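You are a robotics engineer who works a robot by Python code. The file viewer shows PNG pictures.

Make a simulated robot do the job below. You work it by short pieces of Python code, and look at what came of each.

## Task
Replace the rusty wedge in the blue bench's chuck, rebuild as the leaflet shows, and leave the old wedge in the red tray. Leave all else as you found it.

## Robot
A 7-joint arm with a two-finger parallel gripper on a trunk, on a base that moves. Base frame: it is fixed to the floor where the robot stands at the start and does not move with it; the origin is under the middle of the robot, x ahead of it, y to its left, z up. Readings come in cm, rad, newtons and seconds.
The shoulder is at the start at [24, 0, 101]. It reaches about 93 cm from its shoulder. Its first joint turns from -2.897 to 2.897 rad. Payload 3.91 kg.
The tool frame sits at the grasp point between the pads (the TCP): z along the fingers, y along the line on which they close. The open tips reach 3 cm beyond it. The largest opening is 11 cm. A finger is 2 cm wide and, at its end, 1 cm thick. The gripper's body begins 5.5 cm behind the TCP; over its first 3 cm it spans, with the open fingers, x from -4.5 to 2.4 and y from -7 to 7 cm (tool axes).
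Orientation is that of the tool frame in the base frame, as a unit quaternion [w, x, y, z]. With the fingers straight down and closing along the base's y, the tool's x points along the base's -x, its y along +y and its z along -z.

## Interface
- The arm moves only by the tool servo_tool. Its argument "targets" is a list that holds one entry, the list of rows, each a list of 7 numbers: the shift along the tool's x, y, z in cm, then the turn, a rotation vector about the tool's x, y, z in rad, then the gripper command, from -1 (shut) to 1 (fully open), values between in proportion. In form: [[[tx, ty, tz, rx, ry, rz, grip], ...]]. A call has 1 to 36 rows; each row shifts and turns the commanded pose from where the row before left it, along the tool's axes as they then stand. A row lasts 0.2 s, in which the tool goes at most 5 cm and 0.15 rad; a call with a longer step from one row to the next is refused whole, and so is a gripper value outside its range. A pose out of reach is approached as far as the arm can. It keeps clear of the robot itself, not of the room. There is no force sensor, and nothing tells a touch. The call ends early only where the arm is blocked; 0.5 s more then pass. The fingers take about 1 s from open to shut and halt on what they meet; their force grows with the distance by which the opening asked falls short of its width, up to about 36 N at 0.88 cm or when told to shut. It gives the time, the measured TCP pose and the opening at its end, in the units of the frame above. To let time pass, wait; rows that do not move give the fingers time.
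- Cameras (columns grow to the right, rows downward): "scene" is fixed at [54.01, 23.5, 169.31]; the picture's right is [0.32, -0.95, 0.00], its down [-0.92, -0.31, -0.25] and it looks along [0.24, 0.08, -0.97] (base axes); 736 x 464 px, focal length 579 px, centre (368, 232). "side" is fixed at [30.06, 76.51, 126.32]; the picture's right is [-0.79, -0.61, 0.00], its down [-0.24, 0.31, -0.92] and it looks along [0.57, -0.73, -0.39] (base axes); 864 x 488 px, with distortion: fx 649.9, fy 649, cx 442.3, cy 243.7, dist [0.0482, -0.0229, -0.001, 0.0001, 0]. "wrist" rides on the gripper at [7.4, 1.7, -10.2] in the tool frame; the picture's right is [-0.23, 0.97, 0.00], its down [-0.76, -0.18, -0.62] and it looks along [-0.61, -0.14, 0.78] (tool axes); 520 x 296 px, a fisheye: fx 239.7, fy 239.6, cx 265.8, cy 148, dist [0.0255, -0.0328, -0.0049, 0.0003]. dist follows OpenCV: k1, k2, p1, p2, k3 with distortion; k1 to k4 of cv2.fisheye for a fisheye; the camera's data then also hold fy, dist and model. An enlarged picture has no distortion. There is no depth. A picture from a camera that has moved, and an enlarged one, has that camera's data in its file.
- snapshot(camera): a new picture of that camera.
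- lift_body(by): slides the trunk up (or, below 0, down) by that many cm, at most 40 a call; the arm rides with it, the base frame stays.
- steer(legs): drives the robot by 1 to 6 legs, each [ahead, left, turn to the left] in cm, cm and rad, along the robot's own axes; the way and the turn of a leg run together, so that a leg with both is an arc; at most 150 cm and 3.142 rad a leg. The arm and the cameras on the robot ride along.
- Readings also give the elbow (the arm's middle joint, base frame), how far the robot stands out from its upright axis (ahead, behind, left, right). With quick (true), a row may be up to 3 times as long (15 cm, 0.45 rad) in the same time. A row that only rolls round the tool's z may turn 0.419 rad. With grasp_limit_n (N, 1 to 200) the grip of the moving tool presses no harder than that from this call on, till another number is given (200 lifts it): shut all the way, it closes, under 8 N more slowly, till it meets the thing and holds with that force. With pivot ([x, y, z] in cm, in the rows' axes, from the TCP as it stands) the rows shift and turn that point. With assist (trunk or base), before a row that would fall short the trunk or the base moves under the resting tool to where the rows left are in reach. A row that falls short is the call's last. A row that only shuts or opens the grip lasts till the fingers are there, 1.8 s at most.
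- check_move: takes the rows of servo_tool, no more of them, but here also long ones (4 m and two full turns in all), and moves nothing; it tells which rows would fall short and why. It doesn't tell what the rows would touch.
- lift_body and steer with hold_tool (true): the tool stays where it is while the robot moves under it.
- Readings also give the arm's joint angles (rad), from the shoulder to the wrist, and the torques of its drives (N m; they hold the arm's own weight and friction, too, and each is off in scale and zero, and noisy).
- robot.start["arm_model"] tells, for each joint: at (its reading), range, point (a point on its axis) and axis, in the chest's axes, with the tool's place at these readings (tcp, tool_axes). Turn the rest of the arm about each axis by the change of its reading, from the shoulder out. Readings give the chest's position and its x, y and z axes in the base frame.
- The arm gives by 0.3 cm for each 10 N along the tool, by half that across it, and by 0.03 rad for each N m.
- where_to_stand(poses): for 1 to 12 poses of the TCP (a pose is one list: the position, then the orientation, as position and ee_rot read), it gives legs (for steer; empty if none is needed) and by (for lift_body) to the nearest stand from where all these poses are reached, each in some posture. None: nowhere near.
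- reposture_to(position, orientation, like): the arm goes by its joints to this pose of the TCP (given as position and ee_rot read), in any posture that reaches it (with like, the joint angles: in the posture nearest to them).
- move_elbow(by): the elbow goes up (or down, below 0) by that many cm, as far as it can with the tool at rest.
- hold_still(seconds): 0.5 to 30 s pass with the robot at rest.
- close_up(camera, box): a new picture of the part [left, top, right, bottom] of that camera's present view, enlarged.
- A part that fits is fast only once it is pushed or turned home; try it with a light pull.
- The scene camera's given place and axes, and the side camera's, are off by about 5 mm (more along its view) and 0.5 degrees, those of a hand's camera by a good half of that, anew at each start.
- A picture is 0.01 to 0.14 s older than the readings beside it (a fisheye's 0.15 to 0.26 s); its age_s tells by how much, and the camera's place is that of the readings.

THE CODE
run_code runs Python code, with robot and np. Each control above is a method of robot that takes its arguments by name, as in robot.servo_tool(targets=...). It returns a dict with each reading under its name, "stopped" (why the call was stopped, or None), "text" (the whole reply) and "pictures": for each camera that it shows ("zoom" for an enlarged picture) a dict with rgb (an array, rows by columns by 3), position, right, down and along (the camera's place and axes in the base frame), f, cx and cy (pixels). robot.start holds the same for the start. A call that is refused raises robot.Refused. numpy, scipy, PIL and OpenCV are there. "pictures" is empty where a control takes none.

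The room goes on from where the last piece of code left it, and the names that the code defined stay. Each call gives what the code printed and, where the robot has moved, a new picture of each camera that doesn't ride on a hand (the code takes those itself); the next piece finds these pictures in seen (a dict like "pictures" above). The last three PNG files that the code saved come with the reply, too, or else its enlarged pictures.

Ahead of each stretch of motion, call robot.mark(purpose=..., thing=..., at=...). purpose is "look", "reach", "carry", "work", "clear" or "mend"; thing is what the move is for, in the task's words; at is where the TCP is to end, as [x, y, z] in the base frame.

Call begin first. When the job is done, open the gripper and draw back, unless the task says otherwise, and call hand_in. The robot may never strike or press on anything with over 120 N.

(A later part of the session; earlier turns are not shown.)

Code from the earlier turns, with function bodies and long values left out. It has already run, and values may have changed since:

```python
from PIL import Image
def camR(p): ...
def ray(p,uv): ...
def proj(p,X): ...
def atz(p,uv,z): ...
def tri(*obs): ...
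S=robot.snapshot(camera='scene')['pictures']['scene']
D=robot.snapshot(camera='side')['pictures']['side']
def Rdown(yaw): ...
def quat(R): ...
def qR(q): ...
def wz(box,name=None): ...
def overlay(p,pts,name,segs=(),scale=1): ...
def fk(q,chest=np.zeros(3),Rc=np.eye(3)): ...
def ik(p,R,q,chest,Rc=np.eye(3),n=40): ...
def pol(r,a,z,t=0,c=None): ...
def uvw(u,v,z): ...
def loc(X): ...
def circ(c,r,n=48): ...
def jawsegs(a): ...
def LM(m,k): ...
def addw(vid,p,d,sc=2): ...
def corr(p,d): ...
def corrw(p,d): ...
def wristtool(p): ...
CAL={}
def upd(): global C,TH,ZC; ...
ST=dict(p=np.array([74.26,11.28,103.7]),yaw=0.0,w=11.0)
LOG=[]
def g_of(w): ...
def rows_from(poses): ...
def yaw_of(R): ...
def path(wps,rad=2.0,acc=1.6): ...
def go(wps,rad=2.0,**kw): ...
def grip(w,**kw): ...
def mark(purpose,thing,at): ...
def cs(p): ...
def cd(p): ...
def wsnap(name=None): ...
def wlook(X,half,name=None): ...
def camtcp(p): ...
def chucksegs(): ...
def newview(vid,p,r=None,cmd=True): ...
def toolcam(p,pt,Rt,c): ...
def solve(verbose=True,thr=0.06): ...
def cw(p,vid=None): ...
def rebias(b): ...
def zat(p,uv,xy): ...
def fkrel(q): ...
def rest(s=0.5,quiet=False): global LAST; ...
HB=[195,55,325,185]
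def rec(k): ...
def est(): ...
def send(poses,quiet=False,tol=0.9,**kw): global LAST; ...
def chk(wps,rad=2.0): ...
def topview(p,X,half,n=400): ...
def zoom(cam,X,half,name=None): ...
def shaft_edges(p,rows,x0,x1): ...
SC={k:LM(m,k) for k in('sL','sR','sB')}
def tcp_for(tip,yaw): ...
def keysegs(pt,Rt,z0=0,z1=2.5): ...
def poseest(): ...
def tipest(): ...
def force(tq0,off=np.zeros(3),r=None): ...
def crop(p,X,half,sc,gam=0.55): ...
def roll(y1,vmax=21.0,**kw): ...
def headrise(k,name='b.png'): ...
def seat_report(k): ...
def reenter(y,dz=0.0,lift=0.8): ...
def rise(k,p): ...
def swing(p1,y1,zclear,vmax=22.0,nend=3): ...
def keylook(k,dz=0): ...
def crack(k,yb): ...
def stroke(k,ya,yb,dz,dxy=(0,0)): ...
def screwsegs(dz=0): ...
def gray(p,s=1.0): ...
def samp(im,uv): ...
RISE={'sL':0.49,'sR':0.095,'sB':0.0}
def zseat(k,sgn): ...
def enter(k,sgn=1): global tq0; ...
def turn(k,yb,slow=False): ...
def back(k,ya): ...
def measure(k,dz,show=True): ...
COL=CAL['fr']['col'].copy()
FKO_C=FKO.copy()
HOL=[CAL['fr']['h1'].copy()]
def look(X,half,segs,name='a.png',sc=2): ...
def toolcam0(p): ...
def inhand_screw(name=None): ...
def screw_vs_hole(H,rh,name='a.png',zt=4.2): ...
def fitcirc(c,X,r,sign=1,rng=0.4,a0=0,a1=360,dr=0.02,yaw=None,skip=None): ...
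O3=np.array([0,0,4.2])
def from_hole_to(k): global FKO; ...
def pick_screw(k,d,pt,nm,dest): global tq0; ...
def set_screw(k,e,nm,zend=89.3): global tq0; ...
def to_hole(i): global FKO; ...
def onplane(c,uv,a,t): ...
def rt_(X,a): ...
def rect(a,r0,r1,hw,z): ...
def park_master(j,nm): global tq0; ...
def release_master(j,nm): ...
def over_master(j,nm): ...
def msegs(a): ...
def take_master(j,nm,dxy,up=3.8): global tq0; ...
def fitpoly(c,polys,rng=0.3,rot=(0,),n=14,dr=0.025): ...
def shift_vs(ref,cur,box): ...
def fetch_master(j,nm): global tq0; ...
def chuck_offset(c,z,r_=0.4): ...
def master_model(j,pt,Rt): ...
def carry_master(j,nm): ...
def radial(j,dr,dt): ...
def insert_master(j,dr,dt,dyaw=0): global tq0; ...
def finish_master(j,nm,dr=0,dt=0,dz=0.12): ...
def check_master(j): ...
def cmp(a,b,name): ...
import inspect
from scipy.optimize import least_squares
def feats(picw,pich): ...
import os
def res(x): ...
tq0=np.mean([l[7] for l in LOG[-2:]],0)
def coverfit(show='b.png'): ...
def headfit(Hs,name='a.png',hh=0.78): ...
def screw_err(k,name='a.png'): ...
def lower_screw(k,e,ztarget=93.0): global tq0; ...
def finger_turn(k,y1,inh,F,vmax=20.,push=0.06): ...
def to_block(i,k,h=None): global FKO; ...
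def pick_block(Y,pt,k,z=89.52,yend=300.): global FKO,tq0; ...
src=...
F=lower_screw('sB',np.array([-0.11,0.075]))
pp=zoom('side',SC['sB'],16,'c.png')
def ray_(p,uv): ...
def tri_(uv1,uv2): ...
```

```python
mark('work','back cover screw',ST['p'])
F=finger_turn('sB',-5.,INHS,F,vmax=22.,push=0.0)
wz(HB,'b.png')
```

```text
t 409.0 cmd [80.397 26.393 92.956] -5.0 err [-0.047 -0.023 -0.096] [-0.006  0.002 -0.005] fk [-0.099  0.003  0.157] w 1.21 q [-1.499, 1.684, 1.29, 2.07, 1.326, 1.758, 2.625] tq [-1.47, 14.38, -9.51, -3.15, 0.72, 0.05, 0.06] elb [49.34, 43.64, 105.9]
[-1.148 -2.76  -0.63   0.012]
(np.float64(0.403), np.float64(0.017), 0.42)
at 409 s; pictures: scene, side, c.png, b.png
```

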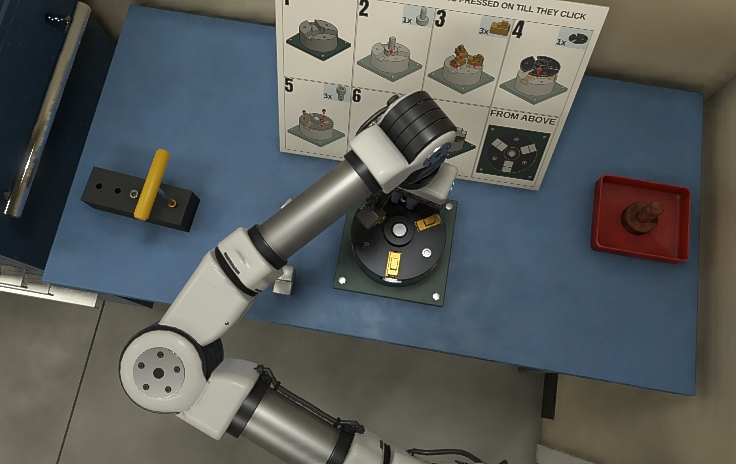

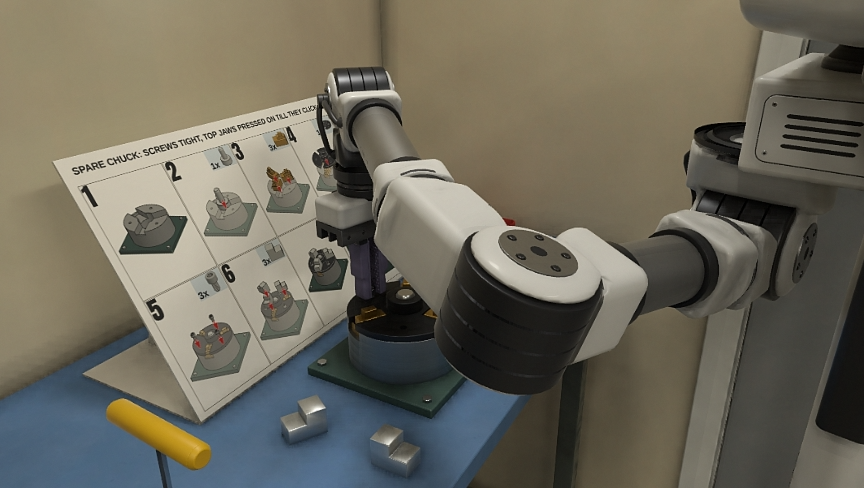

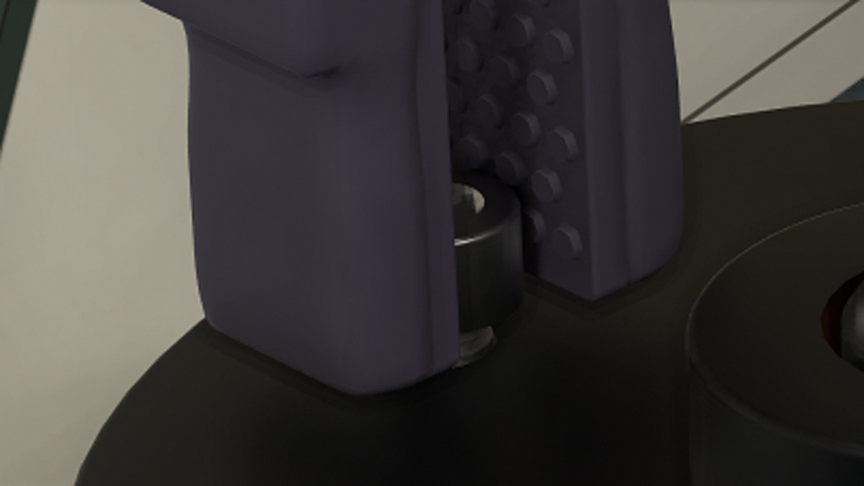

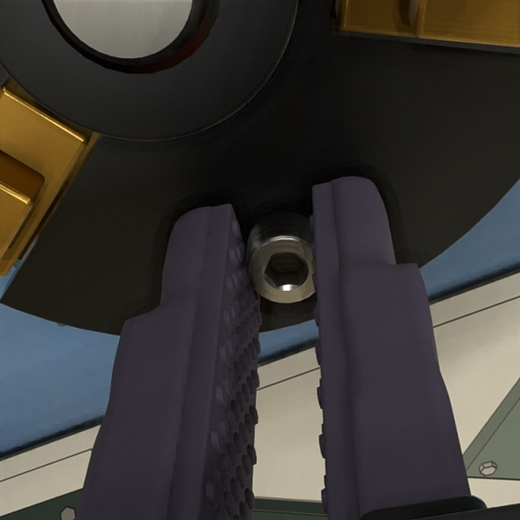

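```python
to_block(0,'sB',h=np.array([HOL[0][0]+0.16,HOL[0][1]-0.02,92.2]))
Y,pt=headfit(HOL[0]+[0.12,0.1,0])
zoom('scene',pol(0,0,ZC),62,'b.png')
```

```text
rise (np.float64(0.403), np.float64(0.026), 0.72)
t 414.3 cmd [69.07  65.189 92.2  ] 94.9 err [-0.22   0.161 -0.04 ] [ 0.    -0.003  0.001] fk [-0.176  0.18   0.046] w 2.6 q [-1.768, 1.768, 1.527, 1.208, 1.4, 1.679, 2.033] tq [-0.91, 20.47, -9.13, -1.18, 0.01, -0.13, 0.06] elb [40.21, 43.88, 108.15]
rest t 414.8 err [-0.21   0.151 -0.01 ] [ 0.    -0.003  0.001] w 2.6 q [-1.766, 1.768, 1.527, 1.208, 1.4, 1.679, 2.033] tq [-0.76, 21.06, -9.29, -1.47, 0.01, -0.06, 0.04]
head [69.005 65.319 87.192] 0.94 base [69.01  65.309 86.412] 0.54 pt [68.927 65.309 92.166] d [ 0.077  0.01  -4.974]
at 415 s; pictures: scene, side, c.png, a.png, b.png
```

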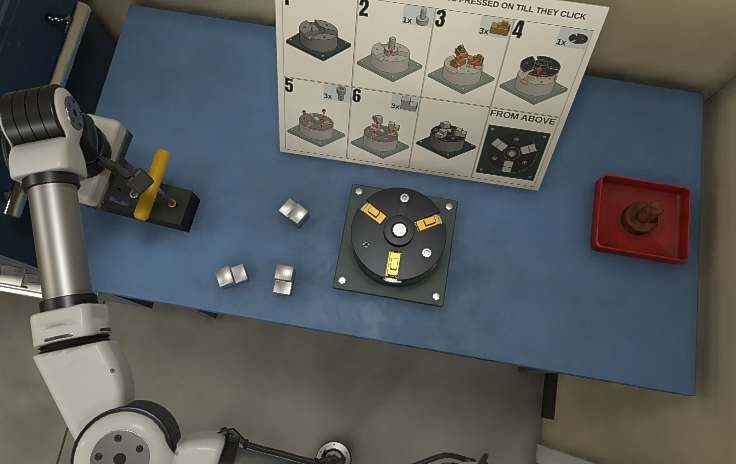

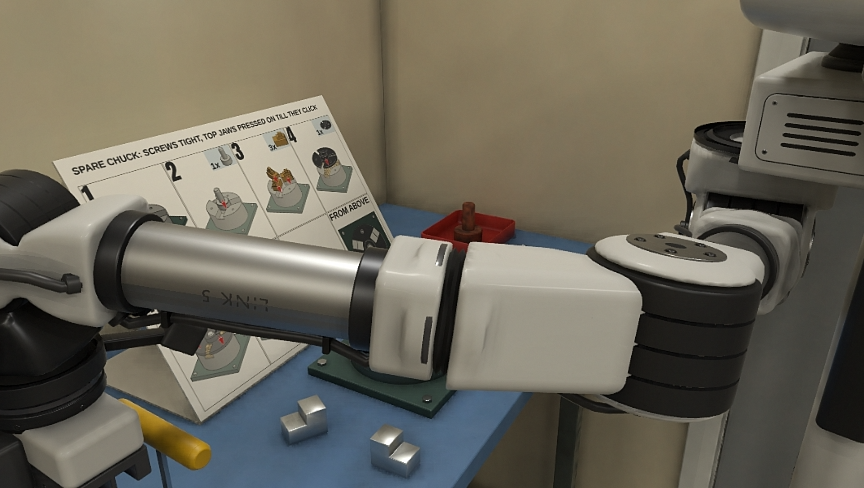

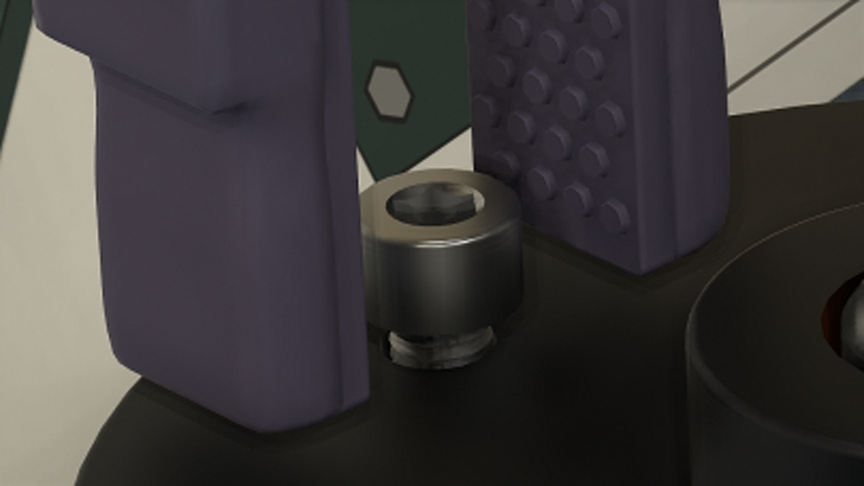

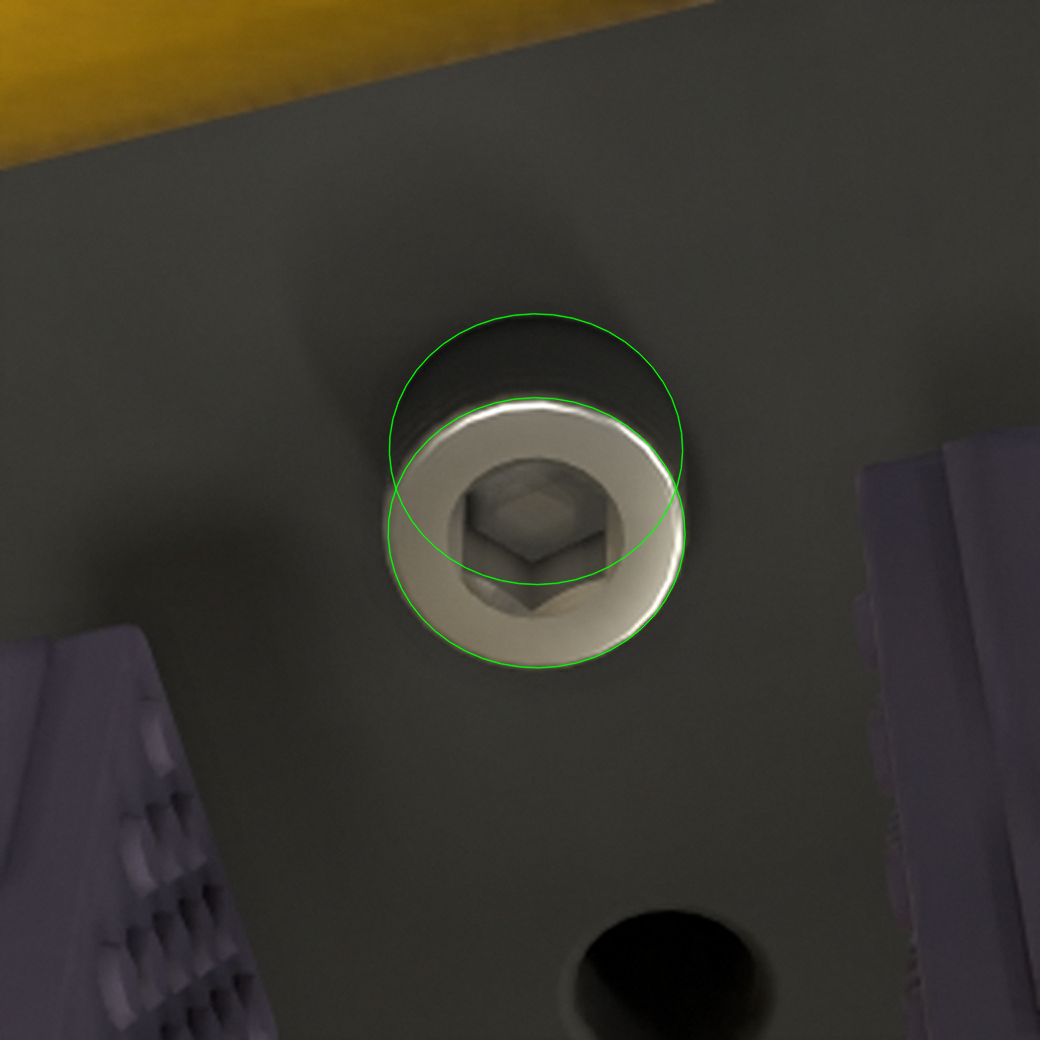

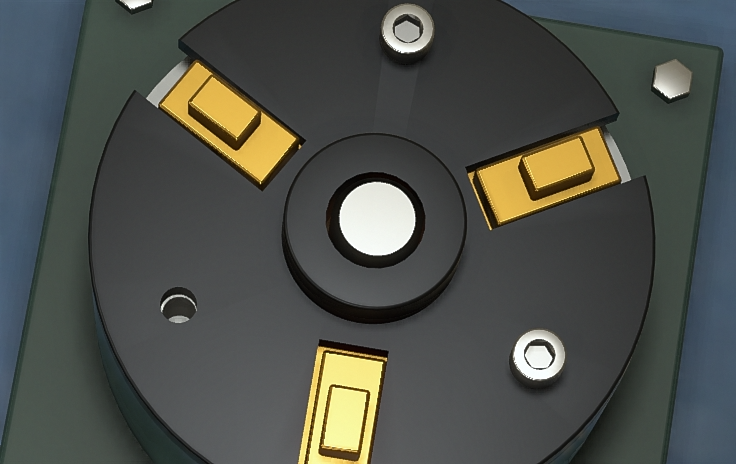

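```python
pick_block(Y,pt,'sL',z=89.56,yend=305.)
e=screw_err('sL');print(poseest()[0])
```

```text
every row is in reach
down [ 0.023 -0.292 -0.235  0.028] [69.152 65.15  89.484]
w 1.16 [-0.019  0.128  0.226 -0.008]
25
t 422.3 cmd [72.245 29.55  94.238] 305.0 err [-0.035  0.11  -0.148] [-0.005  0.003 -0.   ] fk [-0.034  0.082 -0.139] w 1.16 q [-1.838, 1.93, 1.328, 2.225, 1.136, 1.532, -2.602] tq [-0.95, 11.52, -8.01, -3.69, 0.05, -0.06, 0.07] elb [38.34, 41.39, 114.18]
rest t 422.8 err [-0.035  0.12  -0.138] [-0.005  0.003 -0.   ] w 1.16 q [-1.838, 1.93, 1.328, 2.225, 1.136, 1.532, -2.602] tq [-0.66, 12.07, -8.33, -3.46, 0.03, -0.05, 0.03]
head in hand [-0.129 -0.017  2.301] 0.85 tip in hand [-0.009  0.021  4.1  ] 0.86 hole [0.025 0.04  0.   ] 0.75 wrist err [ 0.041 -0.035] head-hole [ 0.041 -0.035] side -0.034 (wrist says -0.007) hole -0.041
err [ 0.047 -0.017]
[72.234 29.652 94.049]
at 423 s; pictures: scene, side, b.png, a.png
```

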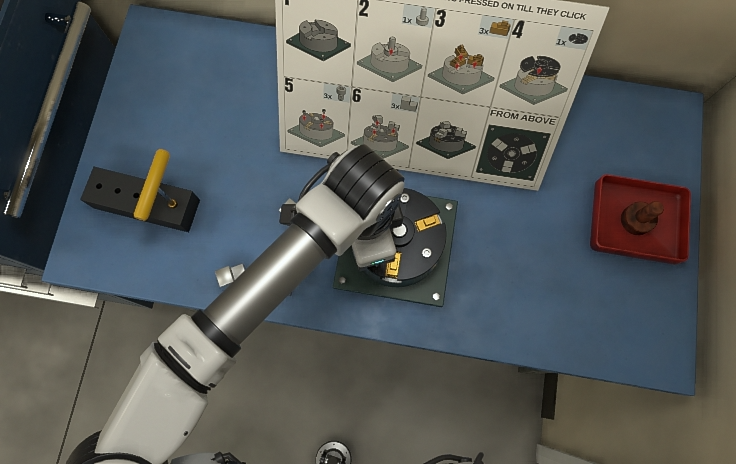

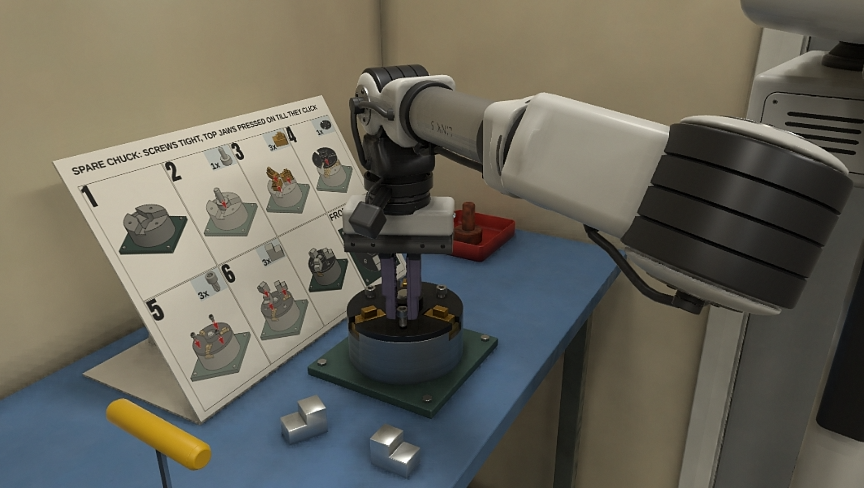

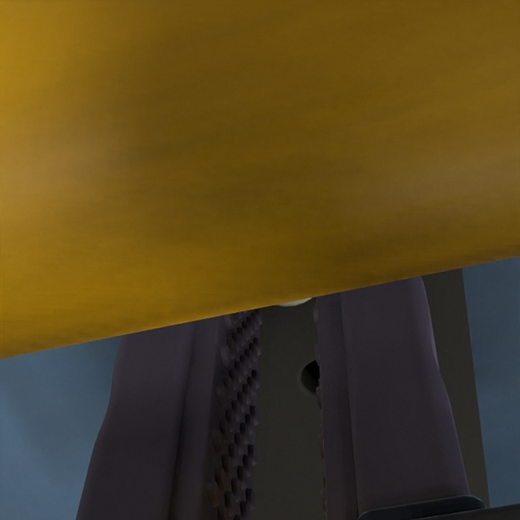

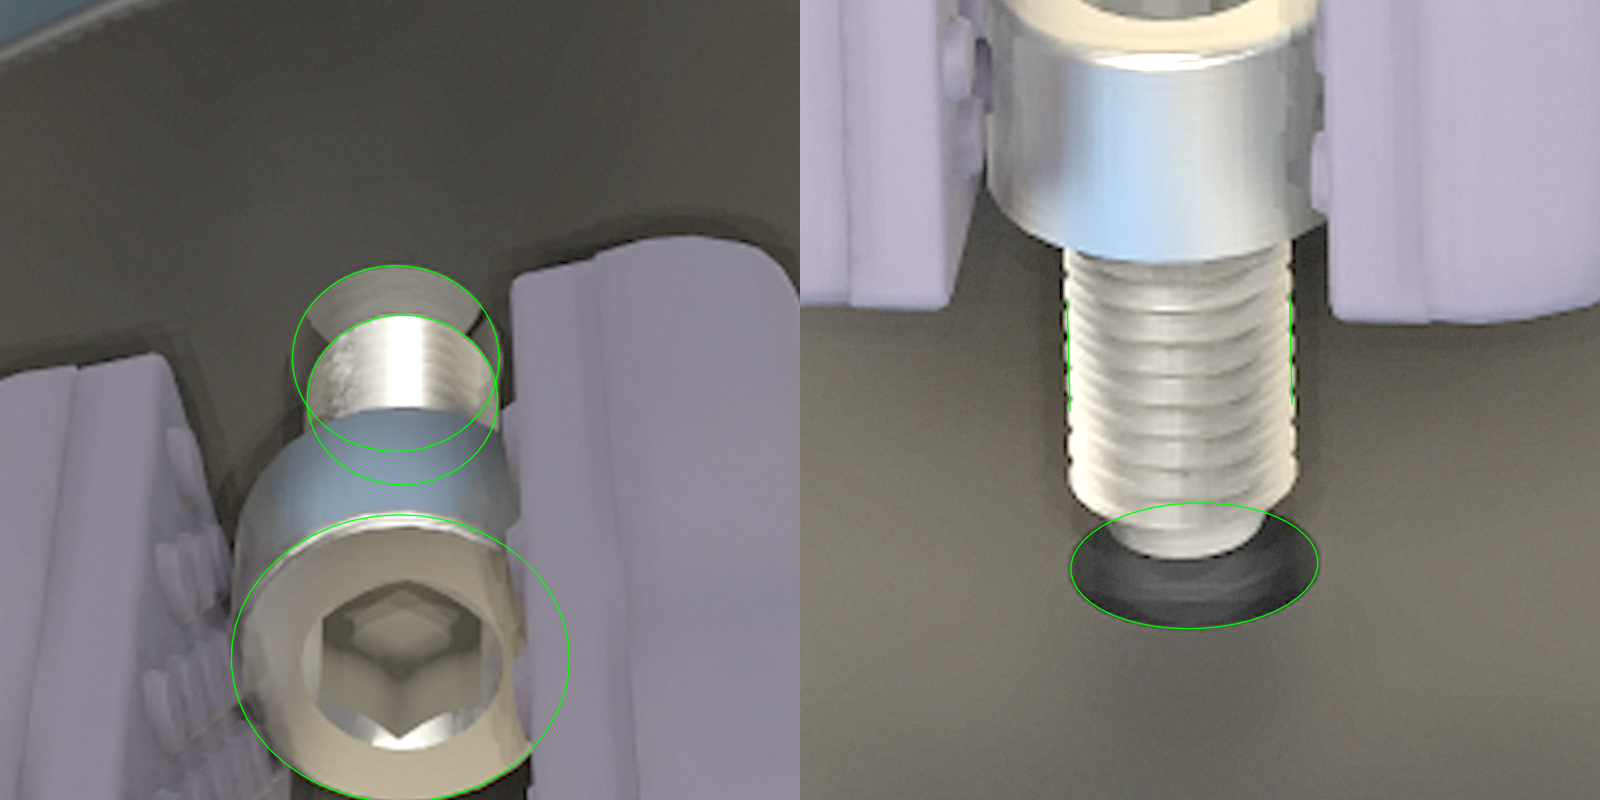

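```python
F=lower_screw('sL',np.array([0.05,0.0]),92.97)
pp=zoom('side',SC['sL'],16,'a.png');r_=rise('sL',pp);print(r_)
if not(0.45<r_[0]<0.52 and F[2]<8): raise RuntimeError('look first')
mark('work','left cover screw',ST['p'])
F=finger_turn('sL',3.,np.array([-0.09,-0.017]),F,vmax=22.,push=0.0 if F[2]>2.5 else 0.05)
```

```text
[-0.493  0.123  0.904 -0.037]
[-0.274 -0.199  1.118 -0.018] [72.137 29.649 93.061]
(np.float64(0.552), np.float64(-0.024), 0.72)
Traceback (most recent call last):
  File "code130", line 3, in <module>
    if not(0.45<r_[0]<0.52 and F[2]<8): raise RuntimeError('look first')
                                        ^^^^^^^^^^^^^^^^^^^^^^^^^^^^^^^^
RuntimeError: look first
at 425 s; pictures: scene, side, a.png
```

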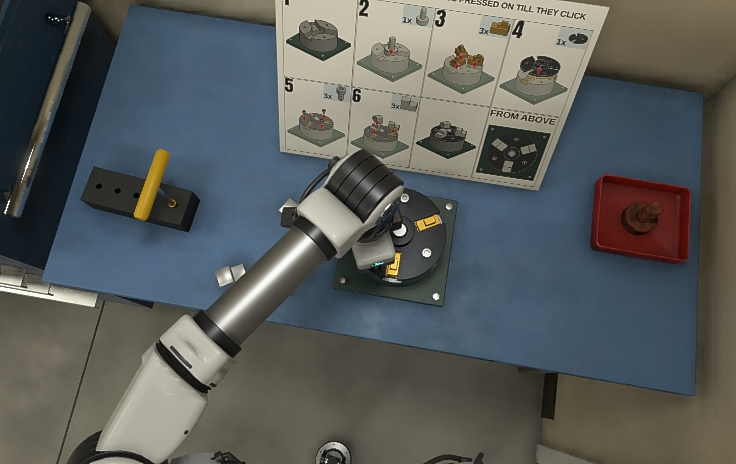

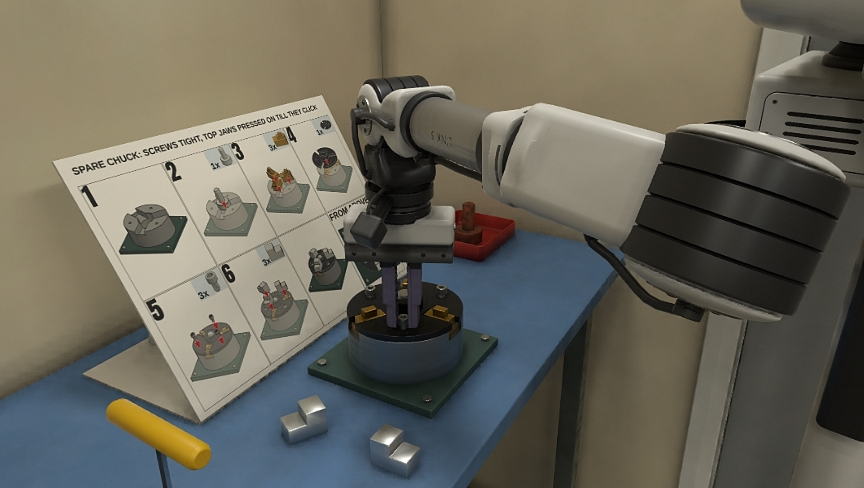

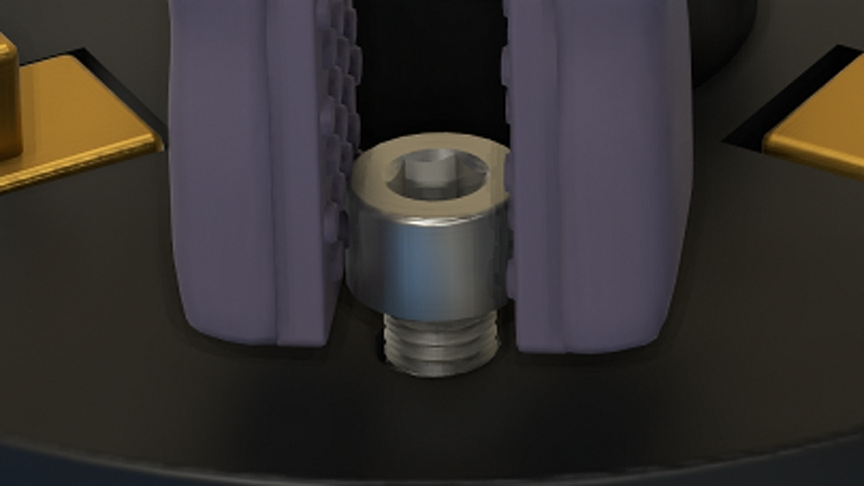

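```python
mark('work','left cover screw',ST['p']-[0,0,0.27])
p=ST['p'].copy();send([(p-[0,0,a],305.,0) for a in(0.1,0.17)],quiet=True);F=force(tq0,O3);print(F)
pp=zoom('side',SC['sL'],16,'a.png');r_=rise('sL',pp);print(r_)
if not(0.45<r_[0]<0.51 and F[2]<8): raise RuntimeError('look first')
F=finger_turn('sL',3.,np.array([-0.09,-0.017]),F,vmax=22.,push=0.0 if F[2]>2.5 else 0.04)
```

```text
[ 0.938 -2.106  3.178 -0.068]
(np.float64(0.488), np.float64(-0.016), 0.73)
t 428.5 cmd [72.161 29.447 92.885] 3.0 err [-0.101 -0.037  0.055] [-0.004  0.002 -0.004] fk [-0.043  0.061 -0.061] w 1.21 q [-1.766, 1.669, 1.246, 2.248, 1.286, 1.756, 2.569] tq [-0.91, 12.87, -7.46, -2.05, 0.01, 0.19, 0.04] elb [40.03, 44.24, 105.96]
[ 0.969 -0.302  2.457  0.   ]
(np.float64(0.36), np.float64(-0.024), 0.13)
at 428 s; pictures: scene, side, a.png, c.png
```

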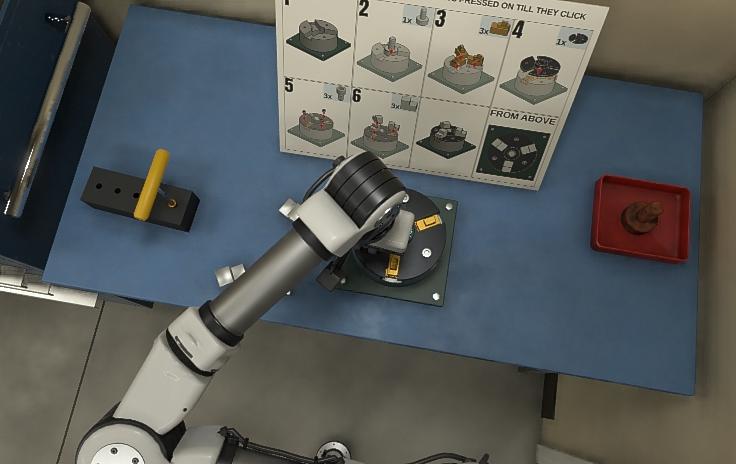

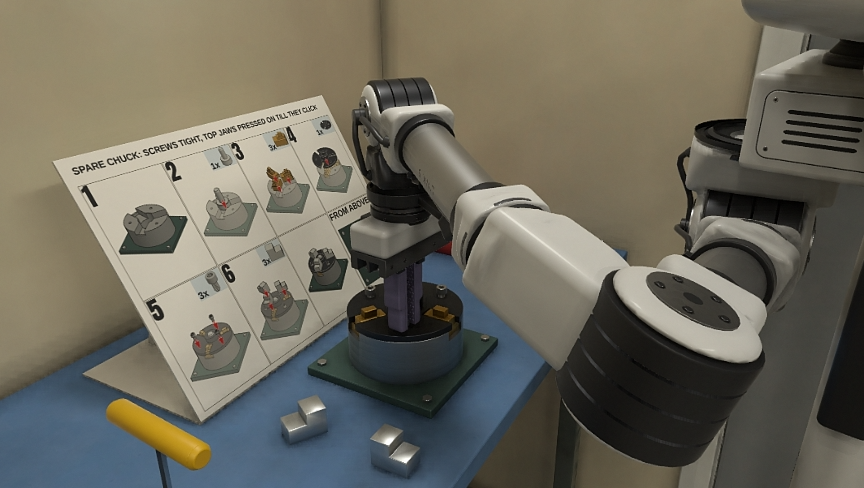

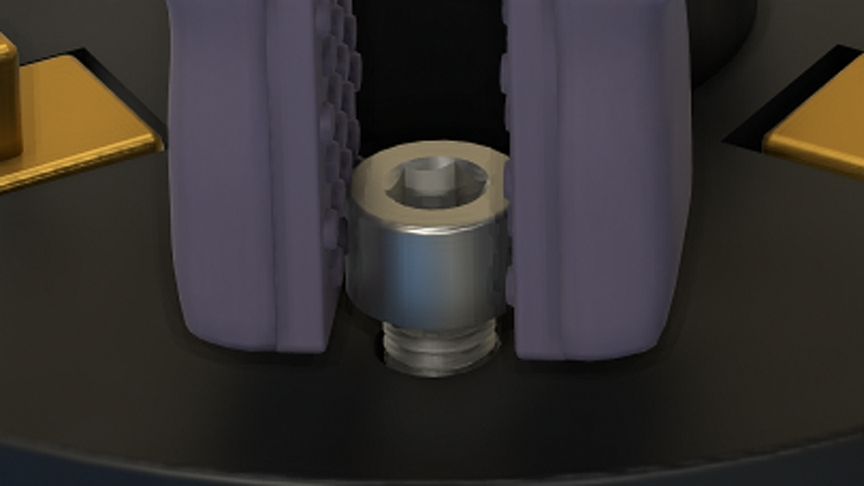

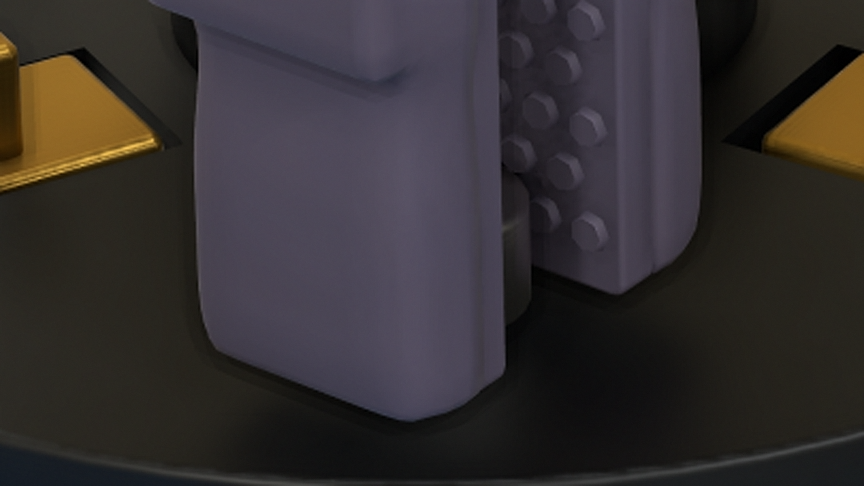

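```python
mark('clear','left cover screw',ST['p']+[0,0,4]);grip(2.6,quiet=True)
pp=zoom('side',SC['sL'],16,'c.png');print('rise',rise('sL',pp))
p=ST['p'].copy();h=np.array([69.46,59.12,100.4])
mark('reach','hex key',[69.38,59.22,97.1])
wps=[(p+[0,0,1.6],None,None,1.4),(p+[0,0.5,5],ST['yaw']+15,None,3.5),(np.array([70.5,46,103]),135,3.4,4.5),(np.r_[h[:2],102.5],184.9,None,4.0),(h,None,None,1.5)]
ps=pathq(wps,3.0);print(len(ps));send(ps,quick=True);rest();FKO=np.array([-0.05,0.03,0.05])
pt,Rt=poseest();print(pt)
def handlesegs(cen,az,L=5.0,r=0.9):
    d=np.array([np.cos(az),np.sin(az),0]);n=np.array([-d[1],d[0],0])
    return [np.array([cen+d*a*L+n*b*r for a,b in[(-1,-1),(1,-1),(1,1),(-1,1),(-1,-1)]])]
cen=np.r_[COL[:2],95.6]
W=wz([130,20,400,290]);c=toolcam(W,pt,Rt,CAL['c']['wrist']);overlay(c,[],'a.png',handlesegs(cen,np.radians(4.9))+[circ(COL,0.5)],2)
T=zoom('side',cen,70);overlay(cd(T),[],'b.png',handlesegs(cen,np.radians(4.9))+[np.array([cen,COL])],1)
```

```text
rise (np.float64(0.392), np.float64(0.032), 0.5)
16
t 432.6 cmd [ 69.46  59.12 100.4 ] 184.9 err [-0.16  0.1  -0.2 ] [-0.     0.004  0.005] fk [-0.038  0.16  -0.278] w 3.4 q [-1.829, 1.932, 1.482, 1.372, 1.234, 1.724, 0.326] tq [-1.12, 18.45, -9.23, -2.33, 0.07, -0.18, 0.07] elb [38.39, 42.1, 113.96]
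rest t 433.1 err [-0.17  0.08 -0.17] [0.002 0.002 0.003] w 3.4 q [-1.829, 1.932, 1.48, 1.374, 1.234, 1.724, 0.328] tq [-0.71, 18.67, -9.23, -2.51, 0.0, -0.1, 0.05]
[ 69.412  59.171 100.233]
at 433 s; pictures: scene, side, c.png, a.png, b.png
```

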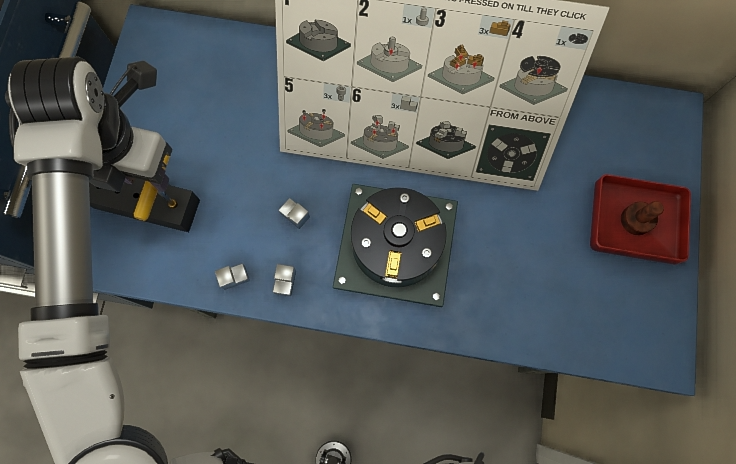

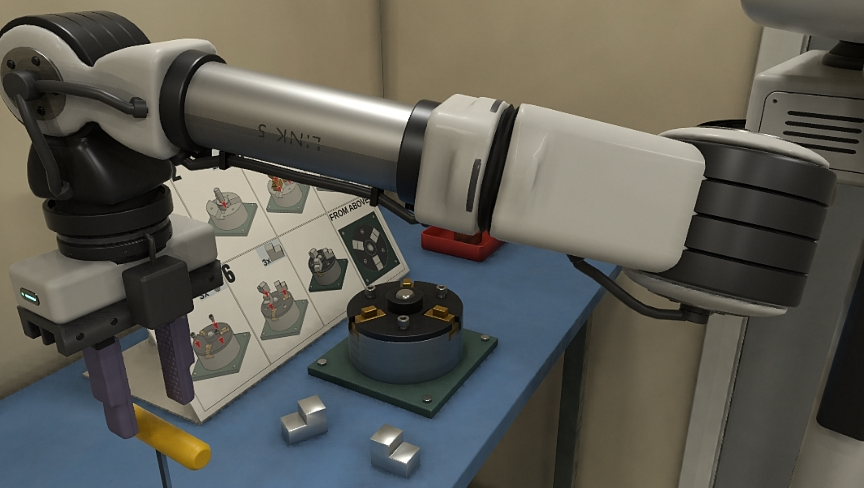

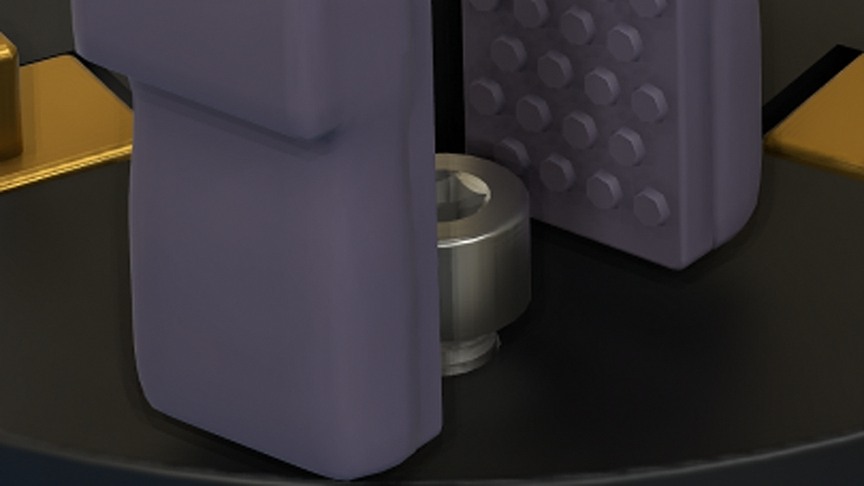

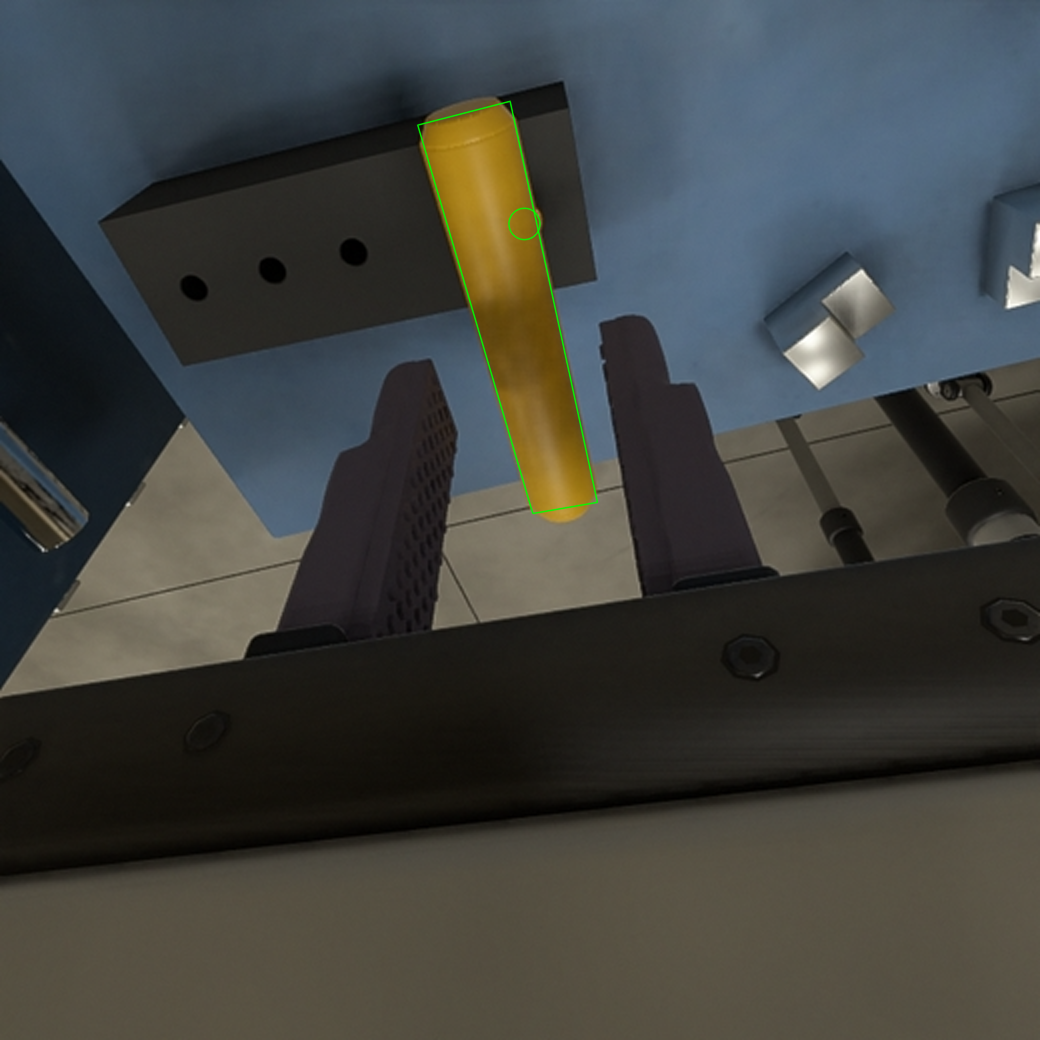

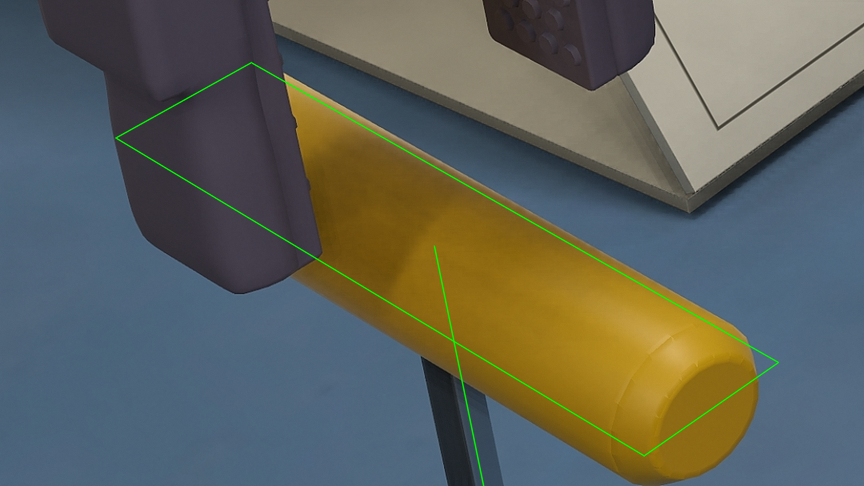

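```python
tq0=np.mean([l[7] for l in LOG[-2:]],0)
p=np.r_[ST['p'][:2]+[-0.02,0.06],97.2]
go([(p+[0,0,1],None,3.1,1.6),(p,None,2.8,1.0)],quiet=True);print(force(tq0),poseest()[0])
grip(0);print(force(tq0,np.array([0,0,1.5])));rec('key3');KP=poseest()[0];print(KP)
A1=wz([130,20,400,290],'a.png')
# hex phase of the three screws from the scene camera
def hexphase(k,dz,pic=None,c=None):
    if c is None: c=cs(zoom('scene',SC[k],10))
    X,s=fitcirc(c,SC[k]+[0,0,dz],0.635,0,0.3,dr=0.03);g=np.log(gray(c,1.0)+12);best=[]
    for a in np.arange(0,60,1.):
        t=0
        for j in range(6):
            n=np.radians(a+30+60*j);d=np.array([np.cos(n),np.sin(n),0]);tt=np.array([-d[1],d[0],0]);P=np.array([X+tt*u-[0,0,0.04] for u in np.linspace(-0.13,0.13,7)])
            t+=np.sqrt(np.abs((samp(g,proj(c,P+d*0.33))-samp(g,proj(c,P+d*0.29))).mean()))
        best.append(t)
    a=float(np.argmax(best));hexa=np.array([X-[0,0,0.04]+0.36*np.array([np.cos(b),np.sin(b),0]) for b in np.radians(a+np.arange(0,361,60))])
    q=crop(c,X,90,3,1.0);overlay(q,[],'t1.png',[hexa]);im=np.array(Image.open('t1.png'));os.remove('t1.png')
    return a,np.vstack([np.asarray(q['rgb']).astype(np.uint8),im])
RISE.update(sL=0.392,sR=0.482,sB=0.403)
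out=[hexphase(k,RISE[k]) for k in SC];print([(k,o[0]) for k,o in zip(SC,out)]);Image.fromarray(np.hstack([o[1] for o in out])).save('b.png')
print([(k,rise(k,zoom('side',SC[k],16))) for k in SC])
```

```text
[-0.174 -0.027  0.268 -0.04 ] [69.431 59.203 96.962]
t 434.9 cmd [69.44 59.18 97.2 ] 184.9 err [-0.06  0.02 -0.23] [-0.006  0.002  0.005] fk [-0.1    0.064 -0.381] w 1.76 q [-1.841, 1.89, 1.51, 1.415, 1.26, 1.681, 0.312] tq [-0.63, 18.56, -9.46, -2.38, -0.03, -0.13, 0.01] elb [37.75, 42.23, 112.23]
[-0.108  0.326 -0.313 -0.049]
[69.335 59.242 96.926]
[('sL', 50.0), ('sR', 48.0), ('sB', 16.0)]
[('sL', (np.float64(0.392), np.float64(0.0), 0.81)), ('sR', (np.float64(0.482), np.float64(0.017), 0.81)), ('sB', (np.float64(0.412), np.float64(0.026), 0.79))]
at 435 s; pictures: scene, side, a.png, b.png
```

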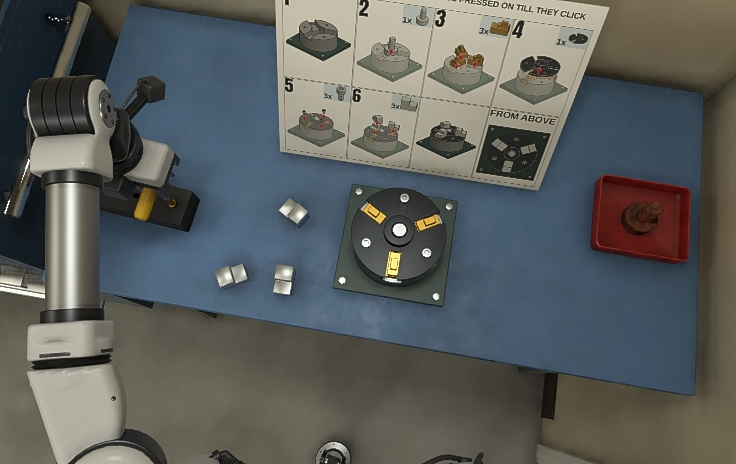

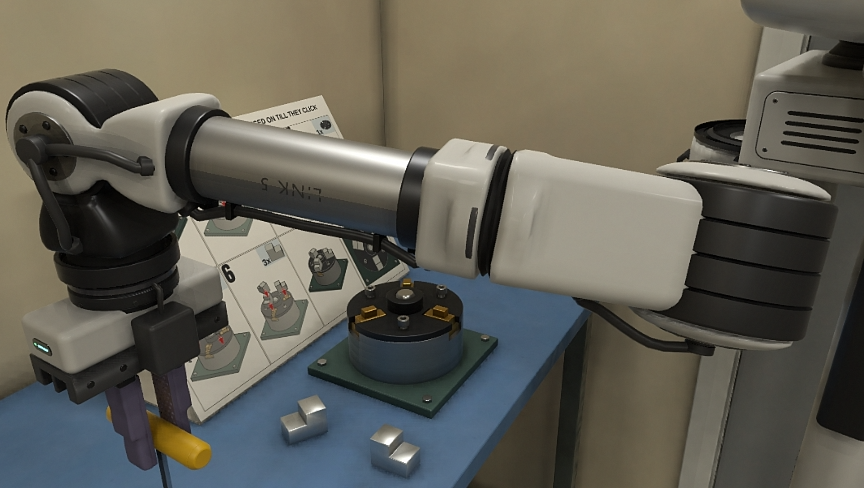

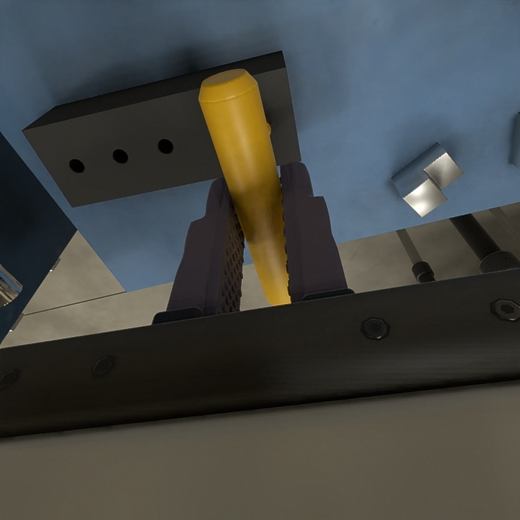

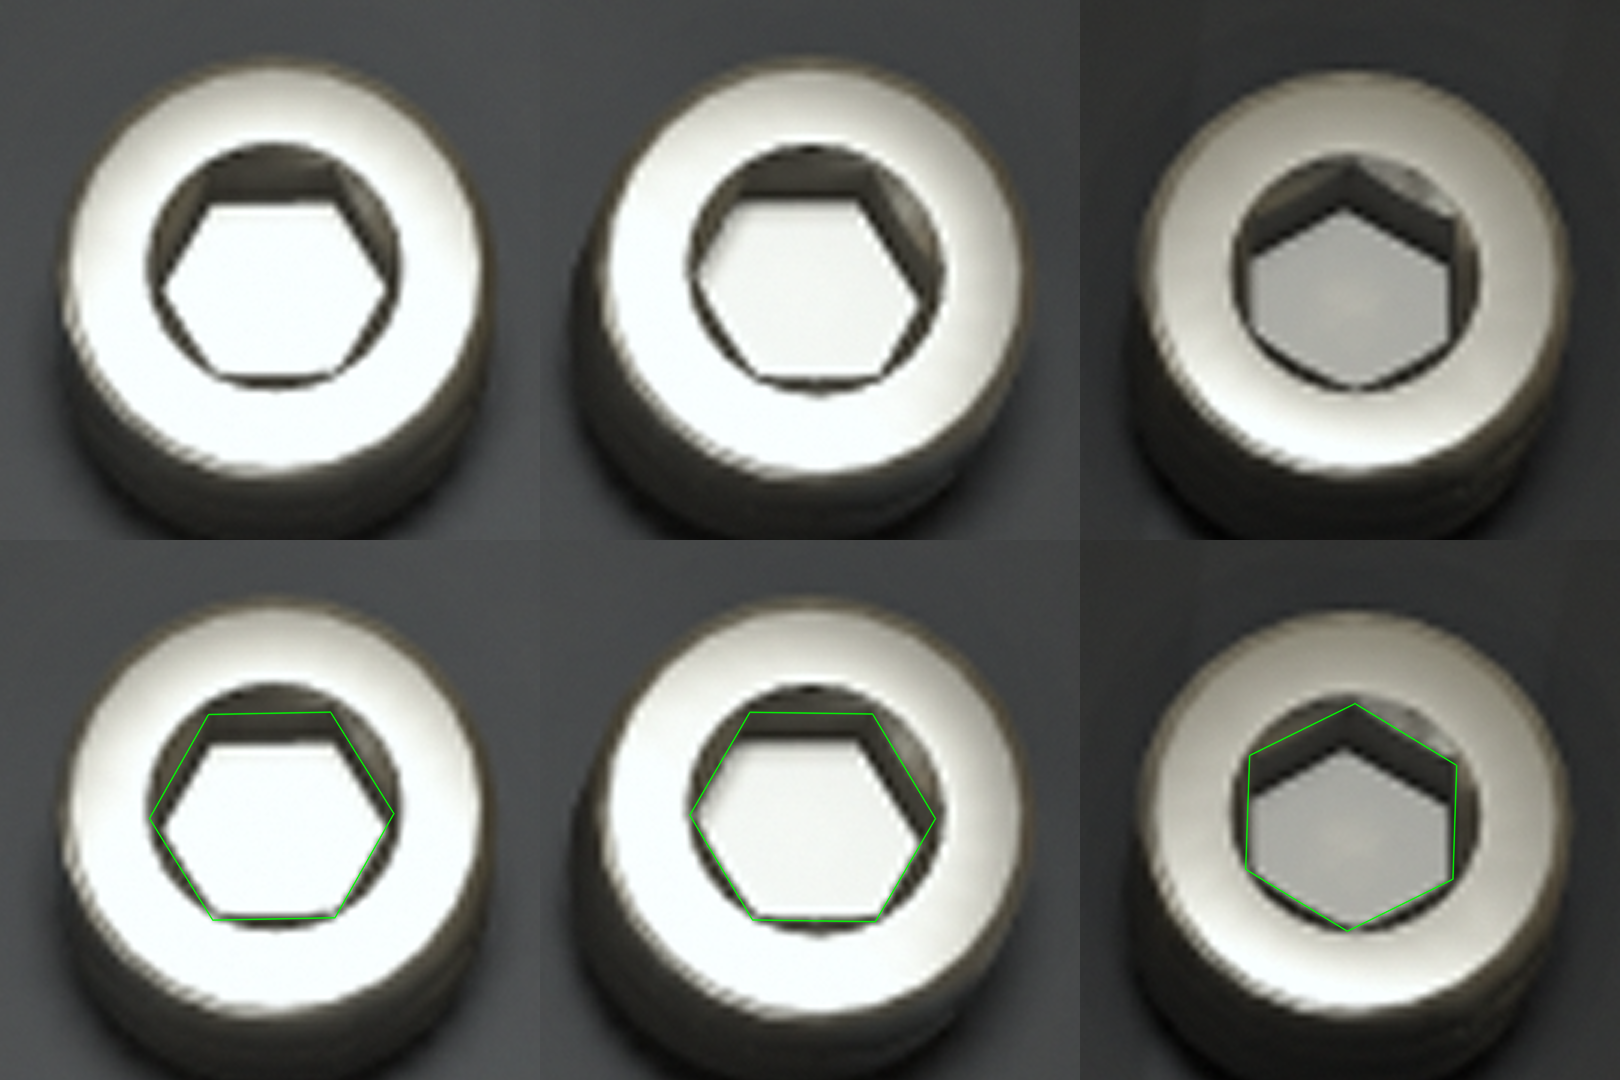

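```python
TIP=np.array([0.0,0.0,14.47])
p=ST['p'].copy();y1=289.5
h=tcp_for(SC['sL']+[0.03,-0.03,RISE['sL']+0.45],y1)
mark('carry','hex key',h)
wps=[(p+[0,0,1],None,None,0.8),(p+[0,0,5.5],None,None,2.2),(np.r_[p[:2]+[0,-1],108],190,None,3.5),(np.r_[h[:2]+[-0.5,3],107.8],y1-5,None,4.5),(h+[0,0,0.8],y1,None,2.0),(h,None,None,0.8)]
ps=pathq(wps,2.0,wr=14.);print(len(ps));send(ps,quick=True);rest();FKO=FKO_C.copy()
print(measure('sL',RISE['sL']))
```

```text
16
t 438.5 cmd [ 72.255  29.49  105.512] 289.5 err [-0.135 -0.02  -0.122] [ 0.    -0.003 -0.002] fk [-0.174 -0.013 -0.032] w 1.76 q [-1.794, 1.953, 1.065, 2.053, 0.986, 1.796, -2.335] tq [-1.22, 11.98, -8.19, -4.27, 0.09, -0.14, 0.07] elb [39.51, 41.01, 116.11]
rest t 439.0 err [-0.145  0.    -0.102] [ 0.    -0.003 -0.002] w 1.76 q [-1.794, 1.953, 1.065, 2.053, 0.986, 1.798, -2.334] tq [-0.7, 11.99, -8.14, -4.44, 0.05, -0.08, 0.05]
TIP [ 0.037 -0.122 14.47 ] score 35.7 [(-0.122, 0.34)] dS [ 0.04 -0.03] hand [-0.263 -0.009] side 0.093 (0.201) => err [-0.26   0.091] tip z 0.38
(array([-0.26 ,  0.091]), np.float64(0.10769474059364226))
at 439 s; pictures: scene, side, a.png
```

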